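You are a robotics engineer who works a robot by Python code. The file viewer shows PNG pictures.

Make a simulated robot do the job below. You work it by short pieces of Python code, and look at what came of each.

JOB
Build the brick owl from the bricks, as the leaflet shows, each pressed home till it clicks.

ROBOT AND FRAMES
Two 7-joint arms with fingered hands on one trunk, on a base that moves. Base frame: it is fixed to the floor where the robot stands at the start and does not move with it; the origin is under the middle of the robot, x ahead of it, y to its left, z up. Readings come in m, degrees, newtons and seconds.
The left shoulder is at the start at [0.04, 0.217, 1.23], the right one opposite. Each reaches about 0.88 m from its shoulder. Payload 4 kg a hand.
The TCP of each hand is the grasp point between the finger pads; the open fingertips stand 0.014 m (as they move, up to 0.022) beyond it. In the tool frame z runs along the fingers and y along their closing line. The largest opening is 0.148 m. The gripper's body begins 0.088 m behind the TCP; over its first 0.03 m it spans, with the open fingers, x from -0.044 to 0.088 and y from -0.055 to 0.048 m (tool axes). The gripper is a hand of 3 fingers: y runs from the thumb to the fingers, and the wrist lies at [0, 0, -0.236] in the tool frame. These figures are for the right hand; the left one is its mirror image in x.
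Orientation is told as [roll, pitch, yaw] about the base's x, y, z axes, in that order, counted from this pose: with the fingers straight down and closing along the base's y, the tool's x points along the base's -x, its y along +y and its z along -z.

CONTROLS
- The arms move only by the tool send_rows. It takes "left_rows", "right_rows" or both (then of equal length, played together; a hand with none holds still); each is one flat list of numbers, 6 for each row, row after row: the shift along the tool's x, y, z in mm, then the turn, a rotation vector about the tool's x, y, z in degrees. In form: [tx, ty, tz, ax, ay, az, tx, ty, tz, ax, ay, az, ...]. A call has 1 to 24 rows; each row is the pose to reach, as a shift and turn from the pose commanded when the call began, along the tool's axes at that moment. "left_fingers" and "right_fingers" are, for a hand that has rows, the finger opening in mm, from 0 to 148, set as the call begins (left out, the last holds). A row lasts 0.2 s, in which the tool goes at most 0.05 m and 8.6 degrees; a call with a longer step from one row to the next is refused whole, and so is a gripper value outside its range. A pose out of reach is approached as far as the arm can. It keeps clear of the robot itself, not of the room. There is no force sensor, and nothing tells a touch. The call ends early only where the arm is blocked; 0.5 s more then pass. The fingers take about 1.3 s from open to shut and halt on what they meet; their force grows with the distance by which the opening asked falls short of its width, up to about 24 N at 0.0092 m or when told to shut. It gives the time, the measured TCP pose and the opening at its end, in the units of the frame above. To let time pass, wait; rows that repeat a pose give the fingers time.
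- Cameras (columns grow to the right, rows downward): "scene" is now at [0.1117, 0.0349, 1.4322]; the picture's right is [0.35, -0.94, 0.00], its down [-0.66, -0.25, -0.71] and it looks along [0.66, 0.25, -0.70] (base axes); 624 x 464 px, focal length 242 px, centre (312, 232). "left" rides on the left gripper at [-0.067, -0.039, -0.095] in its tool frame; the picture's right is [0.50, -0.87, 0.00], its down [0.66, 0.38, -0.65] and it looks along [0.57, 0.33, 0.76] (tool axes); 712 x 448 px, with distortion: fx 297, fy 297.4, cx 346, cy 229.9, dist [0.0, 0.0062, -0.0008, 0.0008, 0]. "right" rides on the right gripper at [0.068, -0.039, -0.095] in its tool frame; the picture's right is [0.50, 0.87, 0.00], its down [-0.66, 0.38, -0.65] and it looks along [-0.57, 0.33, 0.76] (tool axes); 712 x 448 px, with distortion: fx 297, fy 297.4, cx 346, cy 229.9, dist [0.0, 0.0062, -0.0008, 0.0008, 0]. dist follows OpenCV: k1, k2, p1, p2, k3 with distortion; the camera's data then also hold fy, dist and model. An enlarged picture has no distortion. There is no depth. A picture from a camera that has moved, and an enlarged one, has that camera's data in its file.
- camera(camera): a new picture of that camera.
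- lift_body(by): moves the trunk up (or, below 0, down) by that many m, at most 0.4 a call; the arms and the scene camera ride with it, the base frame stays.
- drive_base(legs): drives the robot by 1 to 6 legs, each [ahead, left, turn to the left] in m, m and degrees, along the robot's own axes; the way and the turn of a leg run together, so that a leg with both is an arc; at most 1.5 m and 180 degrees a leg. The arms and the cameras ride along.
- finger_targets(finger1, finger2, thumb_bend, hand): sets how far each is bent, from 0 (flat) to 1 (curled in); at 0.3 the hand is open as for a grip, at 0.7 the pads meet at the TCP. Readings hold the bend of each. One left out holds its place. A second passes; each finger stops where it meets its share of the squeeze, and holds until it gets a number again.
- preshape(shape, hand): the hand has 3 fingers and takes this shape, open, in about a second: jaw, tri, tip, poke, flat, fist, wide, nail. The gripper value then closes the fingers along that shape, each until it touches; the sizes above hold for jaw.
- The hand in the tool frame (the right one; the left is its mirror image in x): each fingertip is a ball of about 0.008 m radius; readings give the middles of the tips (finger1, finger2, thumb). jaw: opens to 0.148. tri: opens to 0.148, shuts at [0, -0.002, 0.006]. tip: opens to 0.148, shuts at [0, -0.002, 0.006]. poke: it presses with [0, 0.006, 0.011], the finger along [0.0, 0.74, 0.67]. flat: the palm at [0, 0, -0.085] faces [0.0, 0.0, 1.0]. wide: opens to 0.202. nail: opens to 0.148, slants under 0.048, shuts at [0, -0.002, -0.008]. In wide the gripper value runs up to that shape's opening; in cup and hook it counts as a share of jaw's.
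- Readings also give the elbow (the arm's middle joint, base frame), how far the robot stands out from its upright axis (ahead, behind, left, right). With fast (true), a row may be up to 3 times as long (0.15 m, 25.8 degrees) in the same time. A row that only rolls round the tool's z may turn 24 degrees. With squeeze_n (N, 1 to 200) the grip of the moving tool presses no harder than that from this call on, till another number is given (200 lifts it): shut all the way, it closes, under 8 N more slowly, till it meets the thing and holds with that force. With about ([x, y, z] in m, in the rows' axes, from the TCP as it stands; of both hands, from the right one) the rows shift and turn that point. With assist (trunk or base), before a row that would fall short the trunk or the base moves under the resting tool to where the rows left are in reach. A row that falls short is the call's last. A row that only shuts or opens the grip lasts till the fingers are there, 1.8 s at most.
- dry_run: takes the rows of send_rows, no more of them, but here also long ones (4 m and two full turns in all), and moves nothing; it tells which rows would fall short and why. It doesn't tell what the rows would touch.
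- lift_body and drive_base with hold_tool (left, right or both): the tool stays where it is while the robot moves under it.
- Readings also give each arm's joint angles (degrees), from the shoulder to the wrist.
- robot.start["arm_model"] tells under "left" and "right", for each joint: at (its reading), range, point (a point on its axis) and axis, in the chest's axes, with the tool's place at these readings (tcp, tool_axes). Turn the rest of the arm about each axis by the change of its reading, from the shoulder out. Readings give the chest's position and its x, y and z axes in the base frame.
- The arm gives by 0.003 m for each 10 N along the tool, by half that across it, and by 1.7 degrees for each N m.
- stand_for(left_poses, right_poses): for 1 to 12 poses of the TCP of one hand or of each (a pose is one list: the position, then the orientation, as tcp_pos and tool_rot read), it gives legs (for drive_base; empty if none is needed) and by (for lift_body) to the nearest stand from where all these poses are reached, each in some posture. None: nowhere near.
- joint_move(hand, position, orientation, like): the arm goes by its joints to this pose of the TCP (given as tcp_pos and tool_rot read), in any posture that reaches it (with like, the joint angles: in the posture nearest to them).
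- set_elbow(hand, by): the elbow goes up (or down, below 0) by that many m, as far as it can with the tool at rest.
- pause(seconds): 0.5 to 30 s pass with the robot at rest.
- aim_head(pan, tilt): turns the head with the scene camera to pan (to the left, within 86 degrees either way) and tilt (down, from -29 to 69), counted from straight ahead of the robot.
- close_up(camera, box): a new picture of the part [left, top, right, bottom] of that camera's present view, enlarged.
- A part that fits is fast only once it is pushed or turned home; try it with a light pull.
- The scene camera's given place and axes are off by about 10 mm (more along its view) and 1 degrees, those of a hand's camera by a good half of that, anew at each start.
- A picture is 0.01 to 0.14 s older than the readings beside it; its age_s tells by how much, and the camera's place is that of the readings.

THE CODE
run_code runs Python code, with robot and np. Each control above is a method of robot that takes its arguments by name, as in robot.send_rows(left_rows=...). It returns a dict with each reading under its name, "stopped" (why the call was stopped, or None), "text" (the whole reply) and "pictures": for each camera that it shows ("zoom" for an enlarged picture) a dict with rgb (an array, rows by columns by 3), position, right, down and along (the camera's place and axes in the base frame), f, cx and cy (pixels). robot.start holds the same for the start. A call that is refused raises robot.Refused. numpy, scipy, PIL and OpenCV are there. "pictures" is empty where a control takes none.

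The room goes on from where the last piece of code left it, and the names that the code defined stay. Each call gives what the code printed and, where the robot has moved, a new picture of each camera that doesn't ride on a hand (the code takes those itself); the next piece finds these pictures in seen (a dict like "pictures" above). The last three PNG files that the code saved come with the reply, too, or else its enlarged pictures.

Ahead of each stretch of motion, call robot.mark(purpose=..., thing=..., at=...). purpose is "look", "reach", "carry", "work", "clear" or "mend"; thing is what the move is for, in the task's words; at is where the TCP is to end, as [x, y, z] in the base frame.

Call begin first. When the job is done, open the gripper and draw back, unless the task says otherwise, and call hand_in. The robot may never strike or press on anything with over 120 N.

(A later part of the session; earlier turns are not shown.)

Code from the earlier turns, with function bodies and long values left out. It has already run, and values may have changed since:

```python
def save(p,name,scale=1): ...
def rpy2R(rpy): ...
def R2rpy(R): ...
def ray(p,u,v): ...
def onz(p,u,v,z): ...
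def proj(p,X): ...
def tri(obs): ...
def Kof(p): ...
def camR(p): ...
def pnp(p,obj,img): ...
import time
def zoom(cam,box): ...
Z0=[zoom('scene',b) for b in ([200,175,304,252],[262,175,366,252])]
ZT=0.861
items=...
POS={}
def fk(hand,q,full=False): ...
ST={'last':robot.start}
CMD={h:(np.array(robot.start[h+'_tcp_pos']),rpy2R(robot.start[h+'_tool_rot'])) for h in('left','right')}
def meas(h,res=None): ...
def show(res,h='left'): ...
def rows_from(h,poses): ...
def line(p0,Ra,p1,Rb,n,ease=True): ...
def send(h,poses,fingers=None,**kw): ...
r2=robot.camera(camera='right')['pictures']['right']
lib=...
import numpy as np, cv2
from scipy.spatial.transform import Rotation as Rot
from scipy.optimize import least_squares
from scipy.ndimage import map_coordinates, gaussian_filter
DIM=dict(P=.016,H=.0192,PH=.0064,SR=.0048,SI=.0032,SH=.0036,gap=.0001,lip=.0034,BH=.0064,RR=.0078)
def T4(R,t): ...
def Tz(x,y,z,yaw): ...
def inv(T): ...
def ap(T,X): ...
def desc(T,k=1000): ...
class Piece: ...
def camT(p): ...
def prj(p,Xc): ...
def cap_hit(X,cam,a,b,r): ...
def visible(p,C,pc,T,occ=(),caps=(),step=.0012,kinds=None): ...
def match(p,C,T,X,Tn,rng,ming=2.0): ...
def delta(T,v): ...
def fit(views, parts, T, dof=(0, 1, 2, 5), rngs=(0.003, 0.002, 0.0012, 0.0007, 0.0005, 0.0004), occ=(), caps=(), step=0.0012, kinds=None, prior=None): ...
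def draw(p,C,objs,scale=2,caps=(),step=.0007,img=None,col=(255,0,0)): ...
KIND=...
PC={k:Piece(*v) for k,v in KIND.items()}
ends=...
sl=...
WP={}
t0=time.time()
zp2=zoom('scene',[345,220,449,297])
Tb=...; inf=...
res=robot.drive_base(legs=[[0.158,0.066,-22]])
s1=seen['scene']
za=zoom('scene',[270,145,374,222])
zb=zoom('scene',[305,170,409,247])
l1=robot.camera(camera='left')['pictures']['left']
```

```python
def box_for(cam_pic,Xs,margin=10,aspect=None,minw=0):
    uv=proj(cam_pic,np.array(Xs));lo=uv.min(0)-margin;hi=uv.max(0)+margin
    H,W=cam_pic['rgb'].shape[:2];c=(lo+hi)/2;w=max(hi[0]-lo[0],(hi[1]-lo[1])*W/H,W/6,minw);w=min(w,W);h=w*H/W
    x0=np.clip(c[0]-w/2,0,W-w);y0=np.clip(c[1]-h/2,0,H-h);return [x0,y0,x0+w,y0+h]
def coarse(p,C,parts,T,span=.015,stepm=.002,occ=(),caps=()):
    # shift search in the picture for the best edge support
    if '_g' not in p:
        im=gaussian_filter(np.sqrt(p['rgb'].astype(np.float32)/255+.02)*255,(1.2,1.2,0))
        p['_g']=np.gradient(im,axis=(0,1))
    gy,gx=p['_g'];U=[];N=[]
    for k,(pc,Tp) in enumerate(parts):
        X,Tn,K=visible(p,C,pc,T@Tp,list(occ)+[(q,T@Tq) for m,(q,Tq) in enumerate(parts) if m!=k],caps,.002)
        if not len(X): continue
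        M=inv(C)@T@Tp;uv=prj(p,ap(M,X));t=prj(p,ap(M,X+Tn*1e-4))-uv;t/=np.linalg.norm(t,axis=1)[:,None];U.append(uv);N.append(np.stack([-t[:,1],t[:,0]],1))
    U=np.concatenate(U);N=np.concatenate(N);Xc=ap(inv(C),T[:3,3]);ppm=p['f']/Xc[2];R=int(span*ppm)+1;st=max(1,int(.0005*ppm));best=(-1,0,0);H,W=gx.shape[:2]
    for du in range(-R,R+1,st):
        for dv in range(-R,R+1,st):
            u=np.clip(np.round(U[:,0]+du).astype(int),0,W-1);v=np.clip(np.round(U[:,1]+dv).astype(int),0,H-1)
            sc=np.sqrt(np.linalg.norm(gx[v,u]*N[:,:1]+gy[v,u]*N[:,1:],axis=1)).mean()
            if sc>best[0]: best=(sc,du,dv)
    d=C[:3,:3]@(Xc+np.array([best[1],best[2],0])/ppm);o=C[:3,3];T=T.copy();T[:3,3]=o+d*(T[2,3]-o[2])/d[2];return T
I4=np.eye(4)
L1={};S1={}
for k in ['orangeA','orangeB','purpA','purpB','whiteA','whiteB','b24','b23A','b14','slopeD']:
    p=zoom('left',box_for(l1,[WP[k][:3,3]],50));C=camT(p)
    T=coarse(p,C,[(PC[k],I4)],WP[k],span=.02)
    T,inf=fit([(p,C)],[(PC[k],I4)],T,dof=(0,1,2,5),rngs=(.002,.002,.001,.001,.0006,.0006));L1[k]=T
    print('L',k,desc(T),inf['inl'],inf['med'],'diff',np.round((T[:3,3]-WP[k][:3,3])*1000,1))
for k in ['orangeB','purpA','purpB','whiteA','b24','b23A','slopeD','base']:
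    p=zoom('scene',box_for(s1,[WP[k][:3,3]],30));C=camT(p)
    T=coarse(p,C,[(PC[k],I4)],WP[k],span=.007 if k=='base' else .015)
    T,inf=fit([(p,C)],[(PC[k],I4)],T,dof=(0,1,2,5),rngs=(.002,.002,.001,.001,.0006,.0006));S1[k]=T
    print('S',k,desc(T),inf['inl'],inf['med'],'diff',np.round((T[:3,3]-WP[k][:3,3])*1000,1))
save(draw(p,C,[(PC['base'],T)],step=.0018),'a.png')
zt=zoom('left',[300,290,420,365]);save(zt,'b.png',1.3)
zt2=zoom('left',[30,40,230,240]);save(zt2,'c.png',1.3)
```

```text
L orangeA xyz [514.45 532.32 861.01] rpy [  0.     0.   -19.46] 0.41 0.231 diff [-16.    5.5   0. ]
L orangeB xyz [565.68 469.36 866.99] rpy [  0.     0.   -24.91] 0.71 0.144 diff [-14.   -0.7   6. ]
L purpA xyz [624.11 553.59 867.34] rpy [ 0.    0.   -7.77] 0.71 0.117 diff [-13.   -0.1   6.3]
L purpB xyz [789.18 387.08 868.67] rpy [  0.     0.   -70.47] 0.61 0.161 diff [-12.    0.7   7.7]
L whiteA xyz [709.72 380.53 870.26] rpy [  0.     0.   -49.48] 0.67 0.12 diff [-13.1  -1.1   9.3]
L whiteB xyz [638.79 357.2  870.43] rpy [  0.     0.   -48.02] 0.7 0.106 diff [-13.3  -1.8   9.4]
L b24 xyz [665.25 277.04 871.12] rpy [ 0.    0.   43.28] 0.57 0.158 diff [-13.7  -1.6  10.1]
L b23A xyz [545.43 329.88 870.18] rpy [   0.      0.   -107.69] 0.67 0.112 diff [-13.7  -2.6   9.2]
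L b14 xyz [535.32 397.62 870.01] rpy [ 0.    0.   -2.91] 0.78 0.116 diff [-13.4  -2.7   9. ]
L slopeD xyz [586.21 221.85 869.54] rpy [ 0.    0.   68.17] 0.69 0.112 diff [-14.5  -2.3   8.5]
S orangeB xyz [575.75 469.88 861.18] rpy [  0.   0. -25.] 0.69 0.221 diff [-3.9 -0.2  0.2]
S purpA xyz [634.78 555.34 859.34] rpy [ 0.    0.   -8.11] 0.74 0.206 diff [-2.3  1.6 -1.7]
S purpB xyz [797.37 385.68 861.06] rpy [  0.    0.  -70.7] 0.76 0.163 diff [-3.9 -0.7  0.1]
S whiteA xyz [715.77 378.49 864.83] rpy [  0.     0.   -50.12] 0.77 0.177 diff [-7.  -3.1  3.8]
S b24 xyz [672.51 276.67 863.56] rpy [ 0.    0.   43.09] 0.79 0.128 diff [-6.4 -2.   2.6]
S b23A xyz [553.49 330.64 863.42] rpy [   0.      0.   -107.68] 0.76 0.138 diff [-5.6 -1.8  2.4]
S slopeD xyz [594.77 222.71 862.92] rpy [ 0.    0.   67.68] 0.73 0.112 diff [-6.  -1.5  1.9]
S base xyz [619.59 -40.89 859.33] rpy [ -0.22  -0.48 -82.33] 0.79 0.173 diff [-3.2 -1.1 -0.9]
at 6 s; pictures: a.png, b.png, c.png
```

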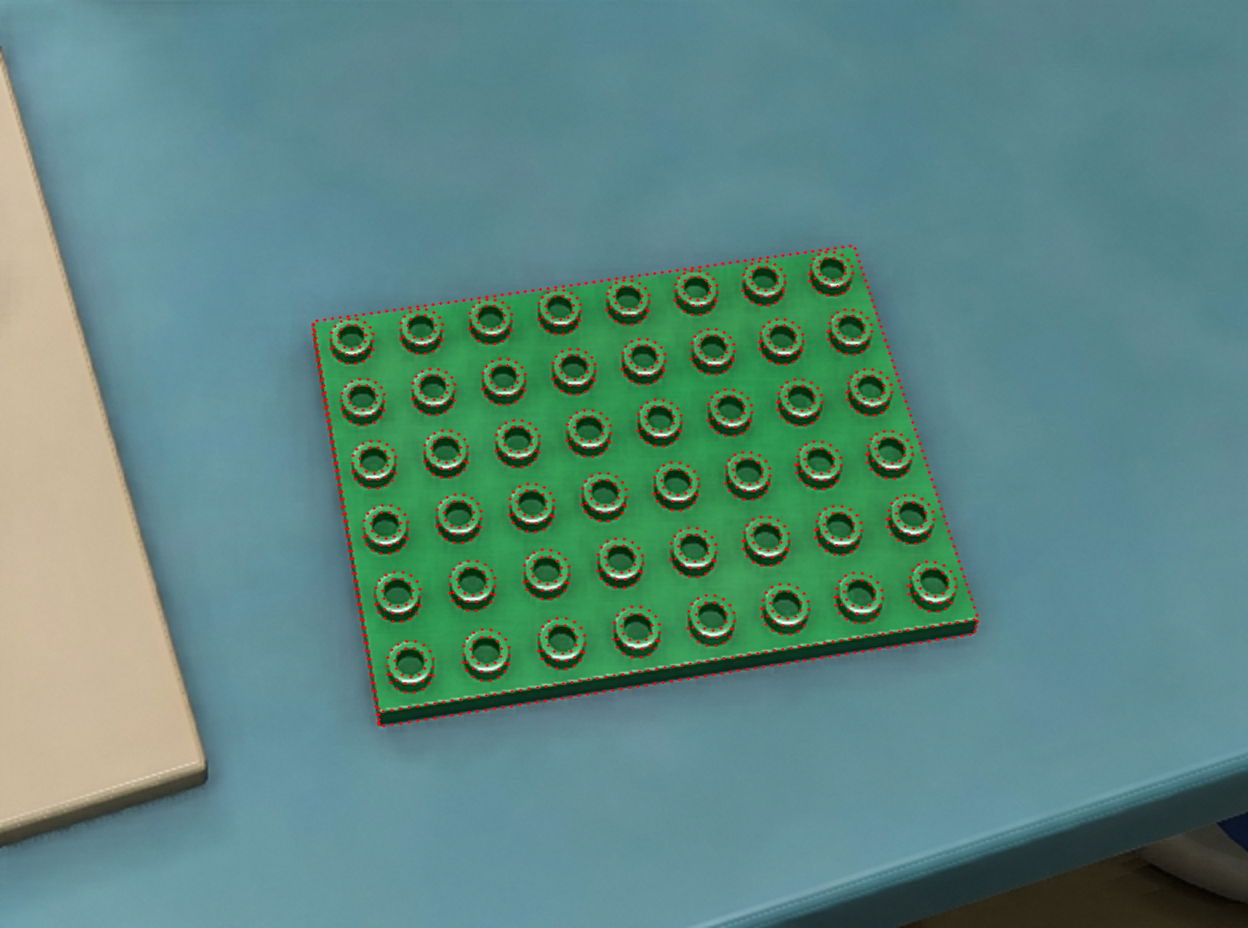

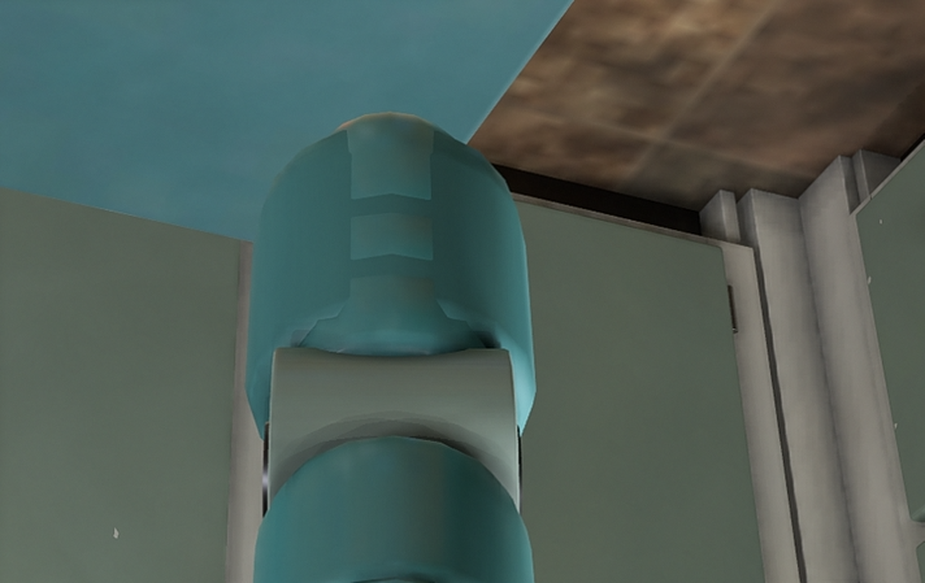

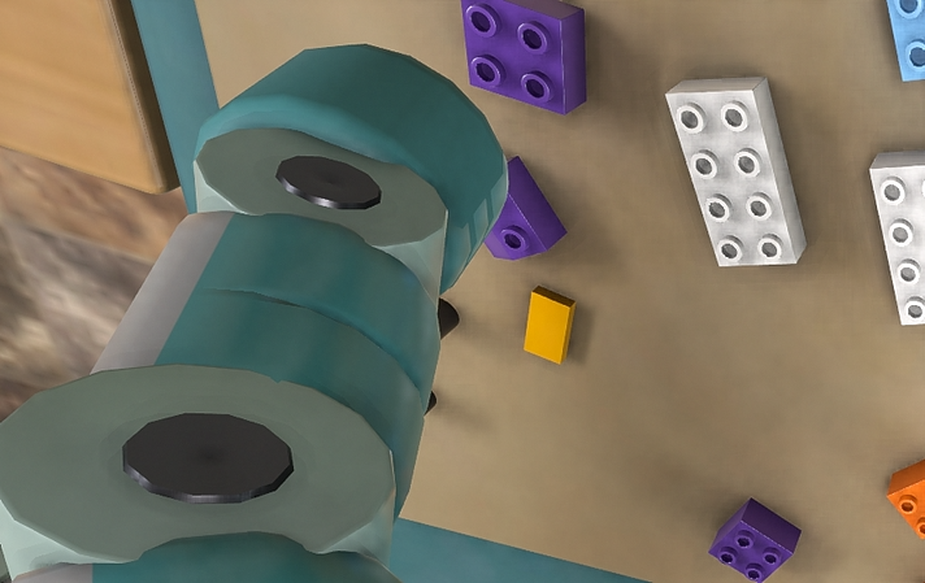

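```python
VIEWS=[]
def toolT(res,h='left'):
    p,R=meas(h,res); return T4(R,p)
print(desc(inv(toolT(ST['last']))@camT(l1)))
LV0=dict(pic=l1,zooms={k:zoom('left',box_for(l1,[L1[k][:3,3]],50)) for k in L1},tool=toolT(ST['last']))
robot.mark(purpose='reach',thing='orange 2x2 brick',at=[0.566,0.485,0.89])
res=robot.finger_targets(finger1=0.65,finger2=0.65,thumb_bend=0.47,hand='left'); ST['last']=res
print(res['text'])
l2=robot.camera(camera='left')['pictures']['left']
im=l2['rgb'].copy();im=cv2.resize(im,None,fx=2,fy=2,interpolation=cv2.INTER_CUBIC)
Tt=toolT(res)
for t in res['left_fingertips']:
    X=ap(Tt,t);uv=proj(l2,X)[0];d=np.linalg.norm(X-l2['position']);cv2.circle(im,(int(uv[0]*2),int(uv[1]*2)),int(2*297*.008/d),(255,0,0),1)
save(im,'a.png')
```

```text
xyz [-67.58 -39.08 -95.38] rpy [-40.86  -0.11 -60.06]
clock: 8.2
left_tcp_pos: [0.63, 0.2774, 1.1371]
left_tool_rot: [-0.2, 0.1, -22.0]
left_gripper_width: 0.0467
left_shape: fingers
left_bend: [0.65, 0.65, 0.47]
left_fingertips: [[-0.0149, 0.0097, 0.0064], [0.0143, 0.0094, 0.0061], [0.0011, -0.0508, 0.006]]
left_joint angles: [-5.8, 120.2, 12.0, 121.7, -89.8, 94.2, -84.6]
left_elbow: [0.4466, 0.4906, 1.4149]
right_tcp_pos: [0.2948, -0.3733, 1.1598]
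right_tool_rot: [0.1, 0.0, -41.9]
right_gripper_width: 0.1479
right_shape: jaw
right_bend: [0.3, 0.3, 0.3]
right_fingertips: [[0.0708, 0.041, 0.0051], [-0.0714, 0.0409, 0.0062], [-0.0005, -0.0815, 0.0057]]
right_joint angles: [109.9, 74.5, -70.3, 137.0, -113.4, 144.2, 122.7]
right_elbow: [0.1034, -0.5451, 1.2814]
trunk travel left (down, up): [-0.4, 0.106]
robot x, y, heading: [0.17, 0.0357, -22.0]
stands out: [0.43, 0.276, 0.61, 0.63]
chest position: [0.1733, 0.0331, 1.2292]
chest axes: [[0.9277, -0.3732, -0.0026], [0.3732, 0.9278, -0.0001], [0.0024, -0.0009, 1.0]]
head pan, tilt: [20.5, 44.6]
at 8 s; pictures: scene, a.png
```

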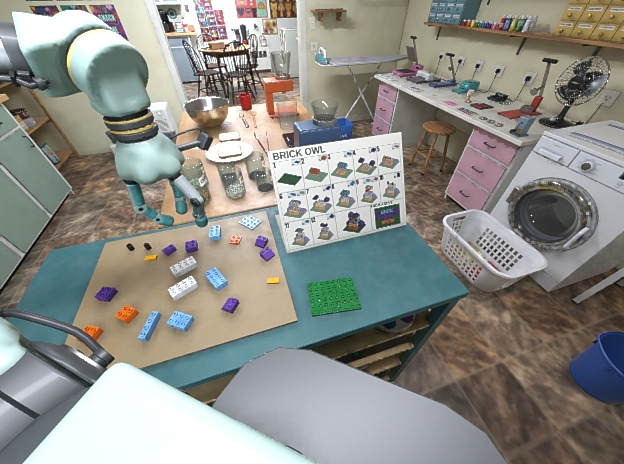

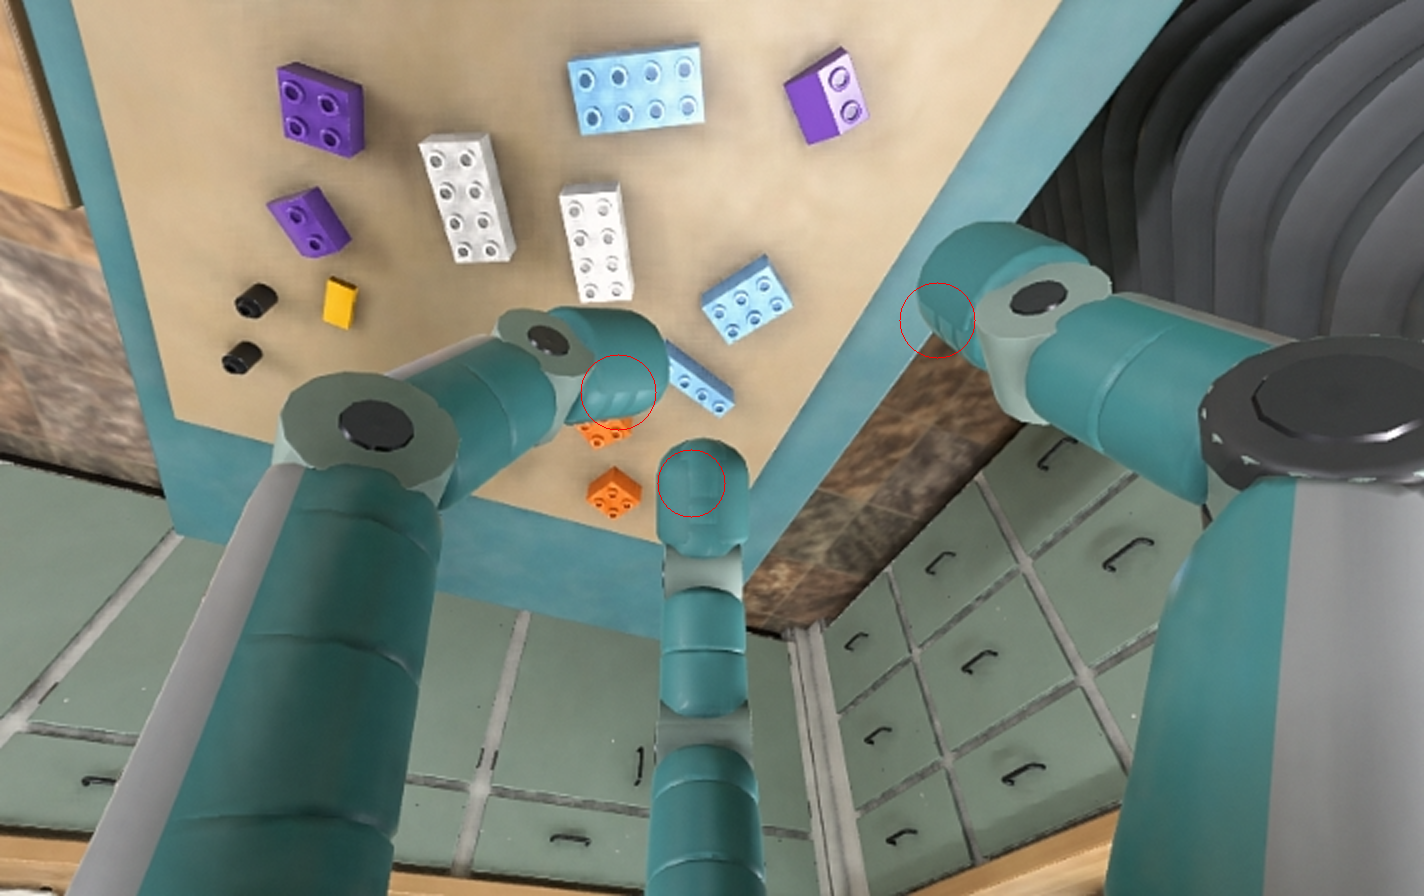

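```python
def tipsdraw(p,res,scale=2,h='left',C=None):
    im=cv2.resize(p['rgb'],None,fx=scale,fy=scale,interpolation=cv2.INTER_CUBIC);Tt=toolT(res,h);C=camT(p) if C is None else C
    for t in res[h+'_fingertips']:
        Xc=ap(inv(C),ap(Tt,[t]));uv=prj(p,Xc)[0]+.5;cv2.circle(im,(int(uv[0]*scale),int(uv[1]*scale)),int(scale*p['f']*.008/Xc[0,2]),(255,0,0),1)
    return im
zs=zoom('scene',[115,160,219,237]); save(tipsdraw(zs,res),'a.png')
zl=zoom('left',[230,140,440,290]); save(tipsdraw(zl,res),'b.png')
zl2=zoom('left',[430,90,640,240]); save(tipsdraw(zl2,res),'c.png')
FV=[(res,zs,zl,zl2,l2)]
```

```text
at 8 s; pictures: a.png, b.png, c.png
```

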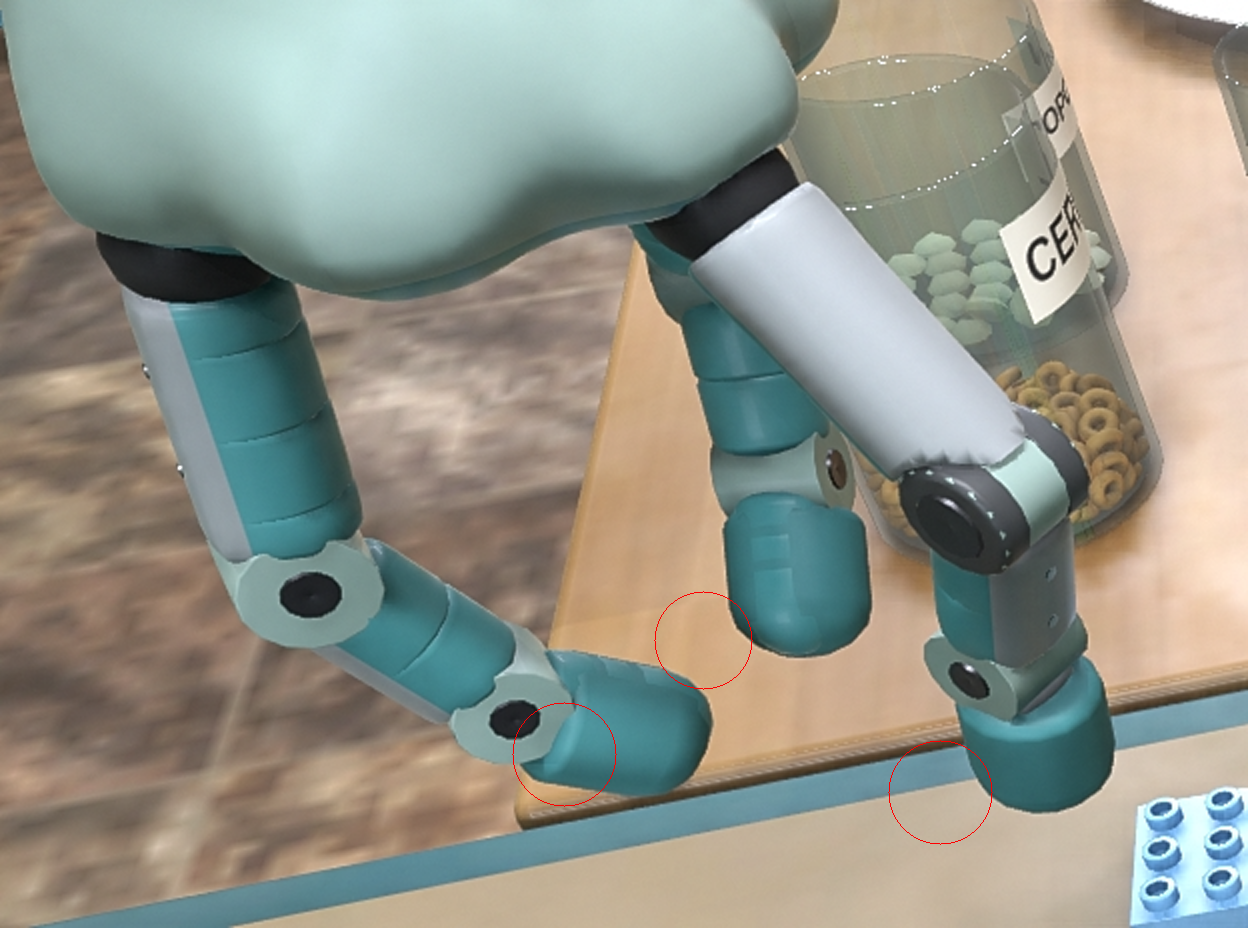

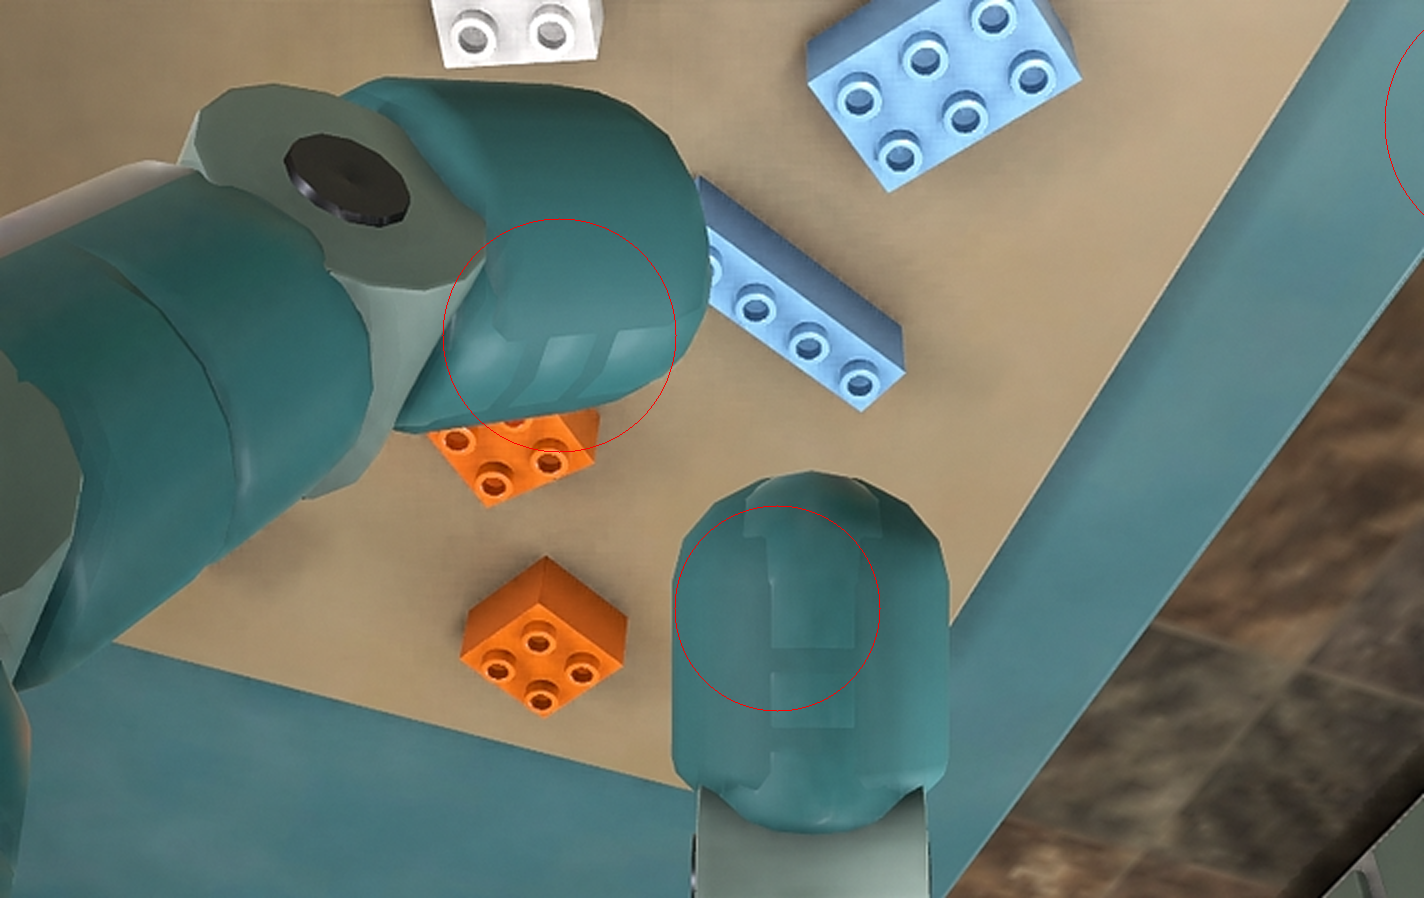

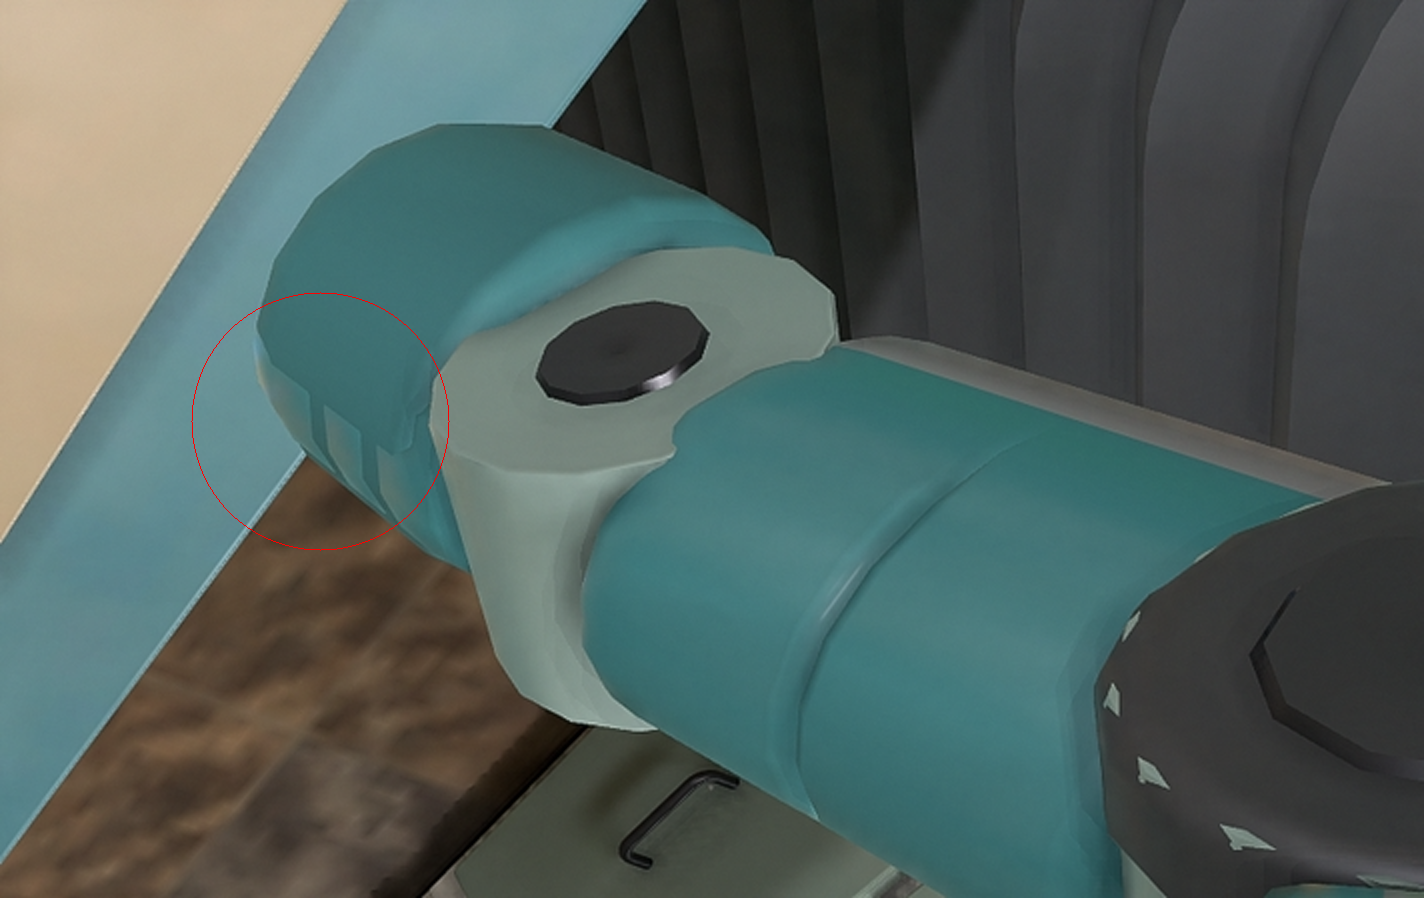

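```python
def Ry(yaw): return rpy2R([0,0,yaw])
def yawof(T): return np.degrees(np.arctan2(T[1,0],T[0,0]))
def hyaw(R): return np.degrees(np.arctan2(-R[0,1],R[1,1]))
def wrap(a): return (a+180)%360-180
def flow(h,wps,vmax=.040,wmax=7.5,rad=.03,nmin=3,yaws=None):
    # smooth path from the commanded pose through waypoints [(p,R)], corners rounded, eased speed
    P=[np.array(CMD[h][0],float)]+[np.array(w[0],float) for w in wps];Rs=[CMD[h][1]]+[w[1] for w in wps]
    pts=[P[0]];par=[0.]
    for k in range(1,len(P)):
        if k<len(P)-1:
            a=P[k-1]-P[k];b=P[k+1]-P[k];la=np.linalg.norm(a)+1e-9;lb=np.linalg.norm(b)+1e-9;ra=min(rad,la*.49);rb=min(rad,lb*.49)
            for t in np.linspace(0,1,12):
                pts.append((1-t)**2*(P[k]+a/la*ra)+2*t*(1-t)*P[k]+t*t*(P[k]+b/lb*rb));par.append((1-t)**2*(k-ra/la)+2*t*(1-t)*k+t*t*(k+rb/lb))
        else: pts.append(P[k]);par.append(k)
    pts=np.array(pts);par=np.array(par);u=np.linspace(0,par[-1],600);X=np.stack([np.interp(u,par,pts[:,i]) for i in range(3)],1)
    rvs=[Rot.from_matrix(Rs[k].T@Rs[k+1]).as_rotvec() for k in range(len(Rs)-1)]
    def Rat(x):
        k=min(int(x),len(rvs)-1);return Rs[k]@Rot.from_rotvec(rvs[k]*(x-k)).as_matrix()
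    ang=np.array([np.degrees(np.linalg.norm(rvs[min(int(x),len(rvs)-1)])) for x in (u[1:]+u[:-1])/2])*np.diff(u)
    c=np.r_[0,np.cumsum(np.maximum(np.linalg.norm(np.diff(X,axis=0),axis=1)/vmax,ang/wmax)+1e-9)]
    n=max(nmin,int(np.ceil(c[-1]+1.6)));w=np.ones(n);w[0]=.45;w[-1]=.3
    if n>3: w[1]=.85;w[-2]=.7
    while c[-1]/w.sum()>1.1: w=np.insert(w,len(w)//2,1)
    cs=np.cumsum(w)/w.sum()*c[-1];us=np.interp(cs,c,u)
    out=[(np.array([np.interp(x,u,X[:,i]) for i in range(3)]),Rat(x)) for x in us];out[-1]=(P[-1],Rs[-1]);return out
def go(wps,h='left',check=True,hold=0,**kw):
    fk_={k:kw.pop(k) for k in('fingers','squeeze_n') if k in kw}
    ps=flow(h,wps,**kw);ps=ps+[ps[-1]]*hold
    if check:
        for i in range(0,len(ps),24):
            t=robot.dry_run(**{h+'_rows':rows_from(h,ps[:24] if i==0 else ps[1::2][:23]+[ps[-1]])})['text']
            if 'every row is in reach' not in t: print(t); raise RuntimeError('not in reach')
    for i in range(0,len(ps),24):
        res=send(h,ps[i:i+24],**fk_)
        if res['stopped']: break
    return res
for h in('left','right'): CMD[h]=meas(h)
CMD['left']=(np.array([0.6305,0.2777,1.1371]),rpy2R([-0.1,0.1,-22]))
Tq=L1['orangeB'];hy=-25.;R=Ry(hy)
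pg=Tq[:3,3]-R@np.array([0,-.0205,0]);pg[2]=0.95
res=go([(pg+[0,0,.04],R),(pg,R)]);show(res);print(pg)
l3=robot.camera(camera='left')['pictures']['left'];save(l3,'a.png',1.5)
```

```text
t 10.7 stopped None | left [0.5726, 0.4896, 0.95] [-0.2, 0.1, -24.9] w 0.0467 bend [0.65, 0.65, 0.47] q [35.6, 115.8, -68.3, 117.1, -100.0, 64.3, -107.1]
[0.5743 0.4879 0.95  ]
at 11 s; pictures: scene, a.png
```

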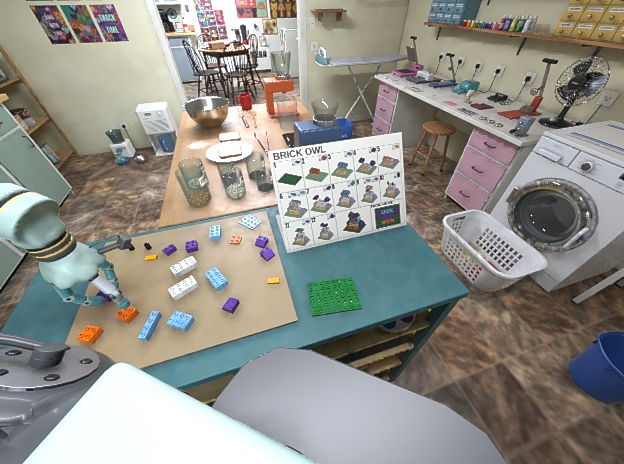

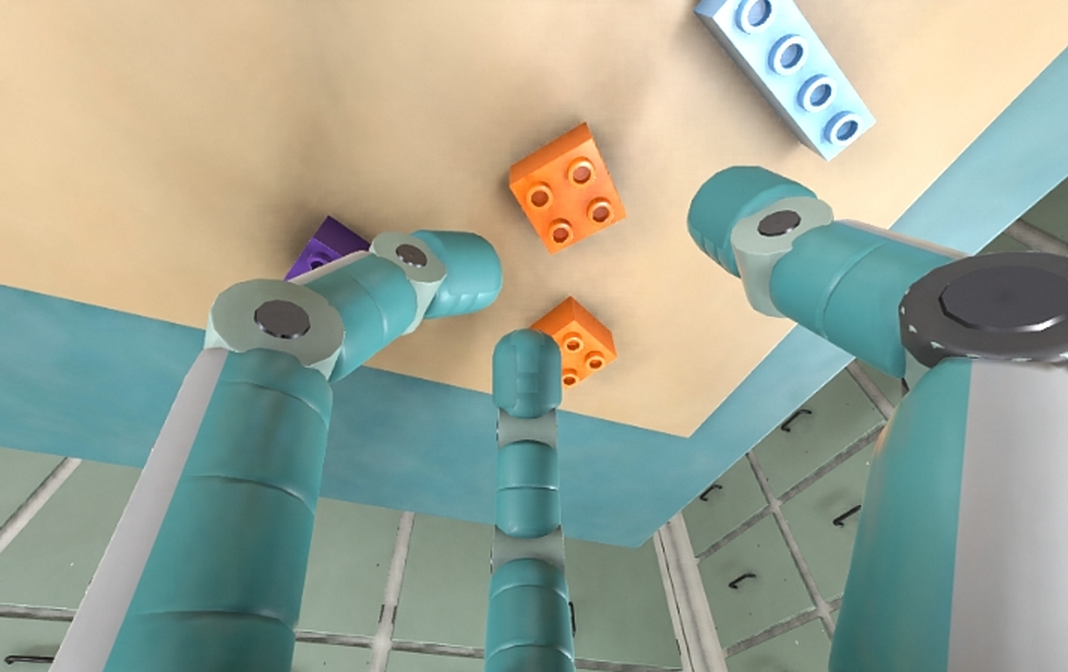

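```python
HEn=inv(toolT(ST['last']))@camT(l3); print(desc(HEn))
zo=zoom('left',box_for(l3,[L1['orangeB'][:3,3]+[0,0,.01]],50));C=camT(zo)
T=coarse(zo,C,[(PC['orangeB'],I4)],L1['orangeB'],span=.008)
T,inf=fit([(zo,C)],[(PC['orangeB'],I4)],T,dof=(0,1,2,5));print(desc(T),inf)
T6,inf=fit([(zo,C)],[(PC['orangeB'],I4)],T,dof=range(6),rngs=(.0007,.0005,.0004));print(desc(T6),inf)
save(draw(zo,C,[(PC['orangeB'],T)],step=.0012),'a.png')
# stud sizes: signed offsets of each edge kind
for kd in('so','si','sb','top','bot','side'):
    X,Tn,K=visible(zo,C,PC['orangeB'],T,kinds=[kd],step=.0006)
    e,n,w,off=match(zo,C,T,X,Tn,6);ppm=zo['f']/np.linalg.norm(ap(inv(C),T[:3,3]))
    print(kd,len(X),np.round(np.percentile(off[w>0]/ppm*1e3,[10,30,50,70,90]),2))
LV1=dict(pic=l3,tool=toolT(ST['last']),zooms={'orangeB':zo,'b14':zoom('left',[430,0,620,120]),'orangeA':zoom('left',[320,180,440,270])})
zs=zoom('scene',[45,255,149,332]); save(tipsdraw(zs,ST['last']),'b.png')
FV.append((ST['last'],zs))
```

```text
xyz [-68.16 -40.17 -95.48] rpy [-40.85   0.07 -59.92]
xyz [564.21 467.94 870.9 ] rpy [  0.     0.   -24.78] {'n': 398, 'inl': 0.81, 'med': 0.067, 'sd': array([0.03, 0.02, 0.08, 0.66])}
xyz [564.21 467.78 870.94] rpy [ -0.43  -0.2  -24.7 ] {'n': 398, 'inl': 0.81, 'med': 0.061, 'sd': array([0.03, 0.02, 0.08, 0.98, 1.  , 0.68])}
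so 200 [-0.57 -0.4  -0.03  0.05  0.19]
si 132 [-0.56 -0.38 -0.2  -0.06  0.07]
sb 97 [-0.17 -0.12 -0.03  0.01  0.18]
top 204 [-0.07 -0.04 -0.01  0.03  0.11]
bot 102 [-0.1   0.01  0.04  0.06  0.18]
side 90 [-0.14 -0.05 -0.01  0.01  0.06]
at 11 s; pictures: a.png, b.png
```

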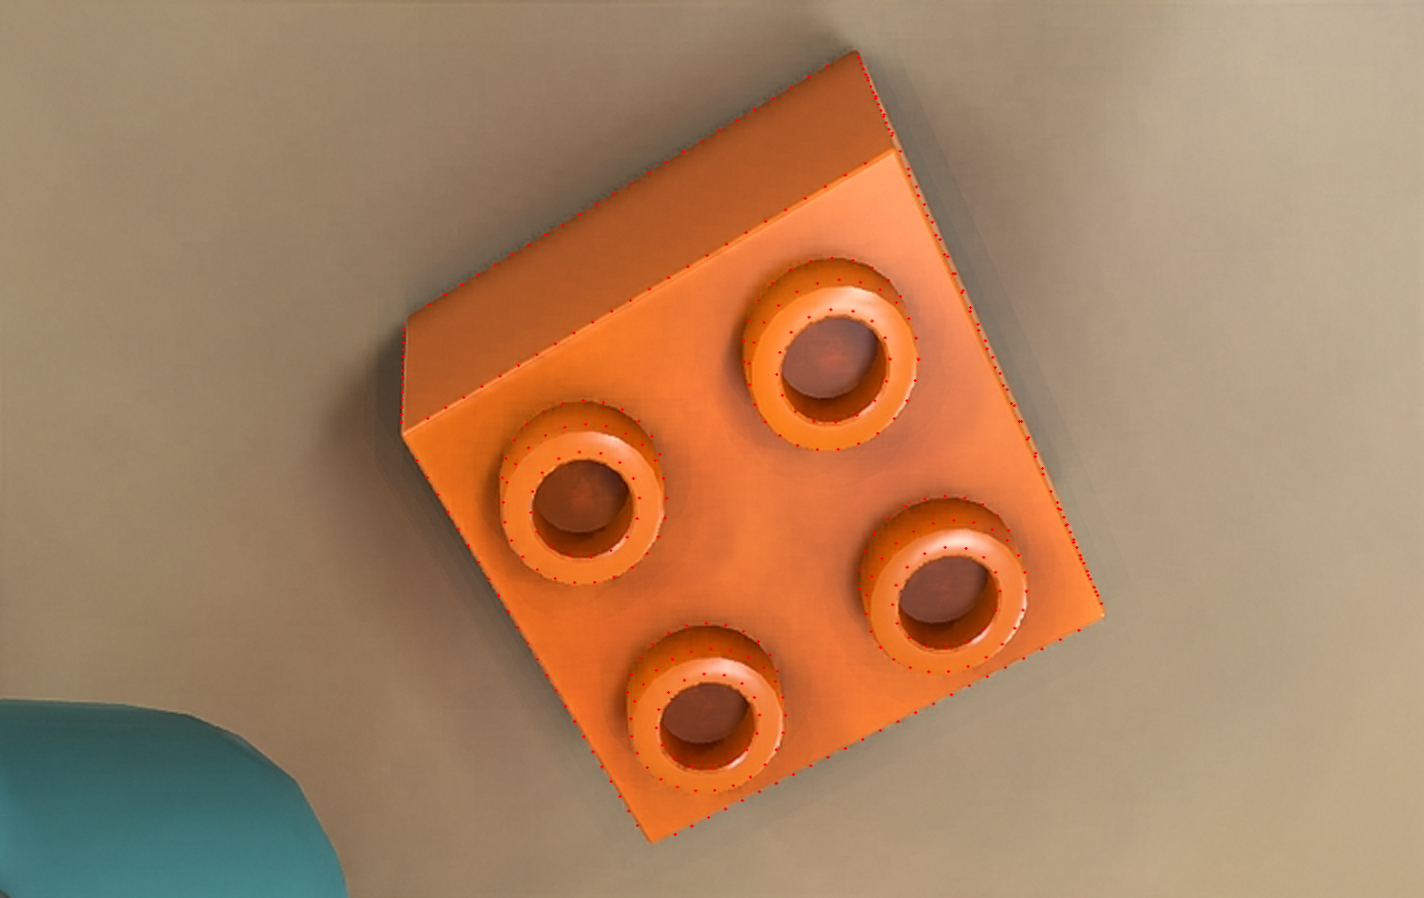

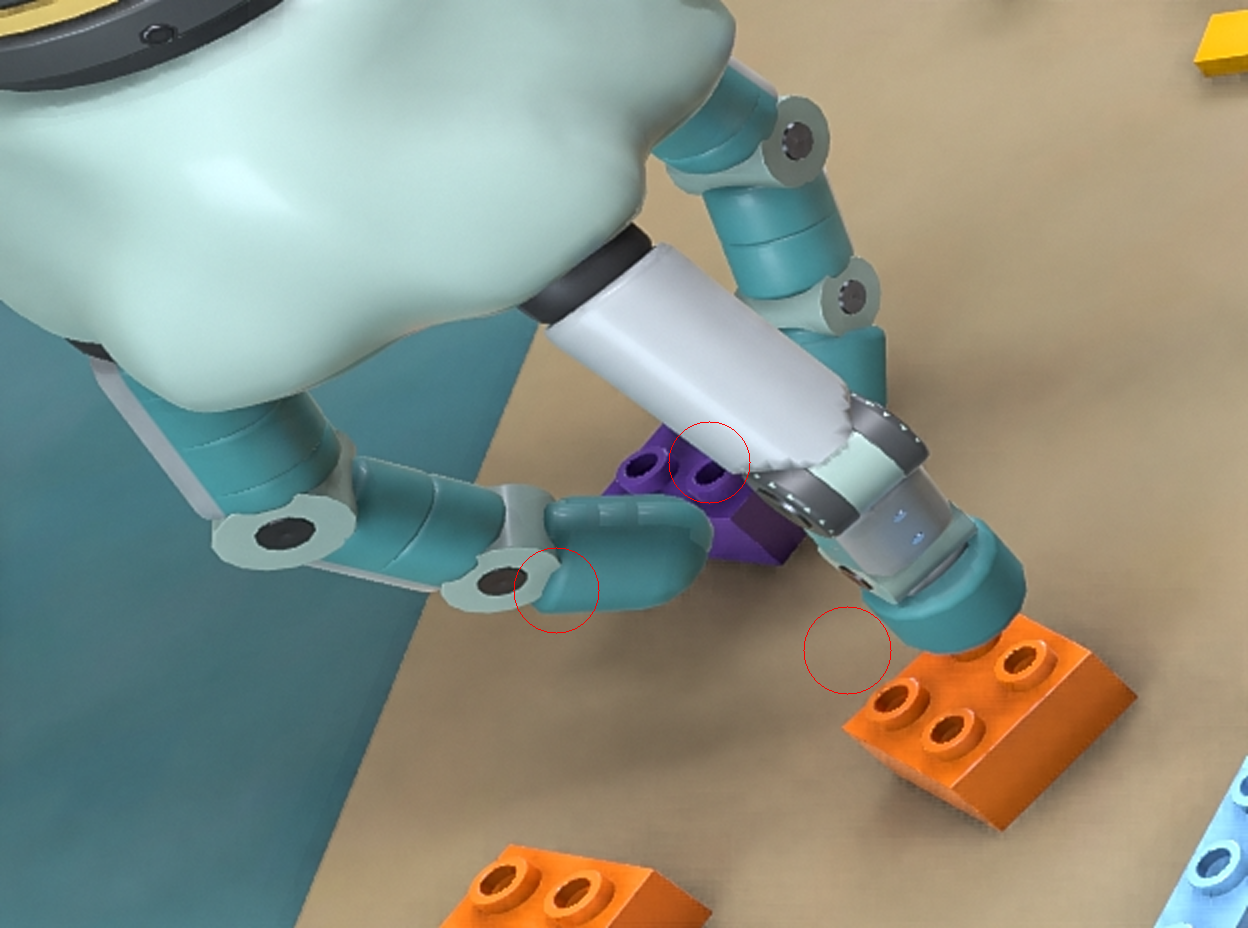

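```python
DIM['SI']=.0029
PC={k:Piece(*v) for k,v in KIND.items()}
zf=zoom('left',[130,130,340,262]); zth=zoom('left',[500,110,712,243])
def disc(p,u,v,r):
    # radial edge search round a dark disc, ellipse fit
    g=gaussian_filter(p['rgb'].astype(np.float32).mean(2),.7);c=np.array([u,v],float)
    for it in range(2):
        pts=[]
        for t in np.linspace(0,2*np.pi,72,endpoint=False):
            rr=np.arange(.3*r,1.35*r,.25);pr=map_coordinates(g,[c[1]+rr*np.sin(t),c[0]+rr*np.cos(t)],order=1,mode='nearest');d=pr[4:]-pr[:-4];k=d.argmax();pts.append(c+rr[k+2]*np.array([np.cos(t),np.sin(t)]))
        pts=np.array(pts,np.float32);e=cv2.fitEllipse(pts)
        for _ in range(3):
            a=np.radians(e[2]);q=(pts-e[0])@np.array([[np.cos(a),-np.sin(a)],[np.sin(a),np.cos(a)]]);er=np.abs(np.hypot(q[:,0]/e[1][0]*2,q[:,1]/e[1][1]*2)-1);e=cv2.fitEllipse(pts[er<=np.percentile(er,75)])
        c=np.array(e[0])
    return e
res_a=FV[0][0];res_b=FV[1][0]
DO=[ # picture, camera, finger, bend key, joint, guess
 (zt2,'L','f1',.3,'d',(329/1.3,182/1.3,42),None),(zt2,'L','f1',.3,'m',(208/1.3,457/1.3,66),None),
 (l1,'L','th',.3,'d',(940/1.5,154/1.5,19),None),
 (FV[0][2],'L','f1',.65,'d',(347/2,179/2,32),None),(FV[0][3],'L','th',.47,'d',(622/2,353/2,44),None),
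 (zf,'L','f1',.65,'m',((188-130)*712/210,(212.5-130)*712/210,63),None),
 (FV[0][1],'S','f2',.65,'m',(155,297,16),res_a),(FV[0][1],'S','f2',.65,'d',(257.5,359.5,13),res_a),(FV[0][1],'S','th',.47,'d',(484.5,340,12),res_a),(FV[0][1],'S','f1',.65,'d',(418,234,10),res_a),
 (FV[1][1],'S','f2',.65,'m',(142.5,266.5,15),res_b),(FV[1][1],'S','f2',.65,'d',(251,290,13),res_b),(FV[1][1],'S','f1',.65,'m',(398,70,10),res_b),(FV[1][1],'S','f1',.65,'d',(426,148,9),res_b)]
tiles=[];OBS=[]
for p,cam,f,b,j,g,rs in DO:
    e=disc(p,*g);OBS.append((p,cam,f,b,j,np.array(e[0]),max(e[1])/2,rs))
    R_=int(g[2]*1.8);im=np.pad(p['rgb'],((200,200),(200,200),(0,0)));x,y=int(g[0])+200,int(g[1])+200
    t=cv2.resize(im[y-R_:y+R_,x-R_:x+R_],(200,200),interpolation=cv2.INTER_CUBIC);k=100/R_
    cv2.ellipse(t,(((e[0][0]+200-x+R_+.5)*k-.5,(e[0][1]+200-y+R_+.5)*k-.5),(e[1][0]*k,e[1][1]*k),e[2]),(255,0,0),1);tiles.append(t)
save(np.vstack([np.hstack(tiles[:7]),np.hstack(tiles[7:])]),'a.png')
```

```text
at 11 s; pictures: a.png
```

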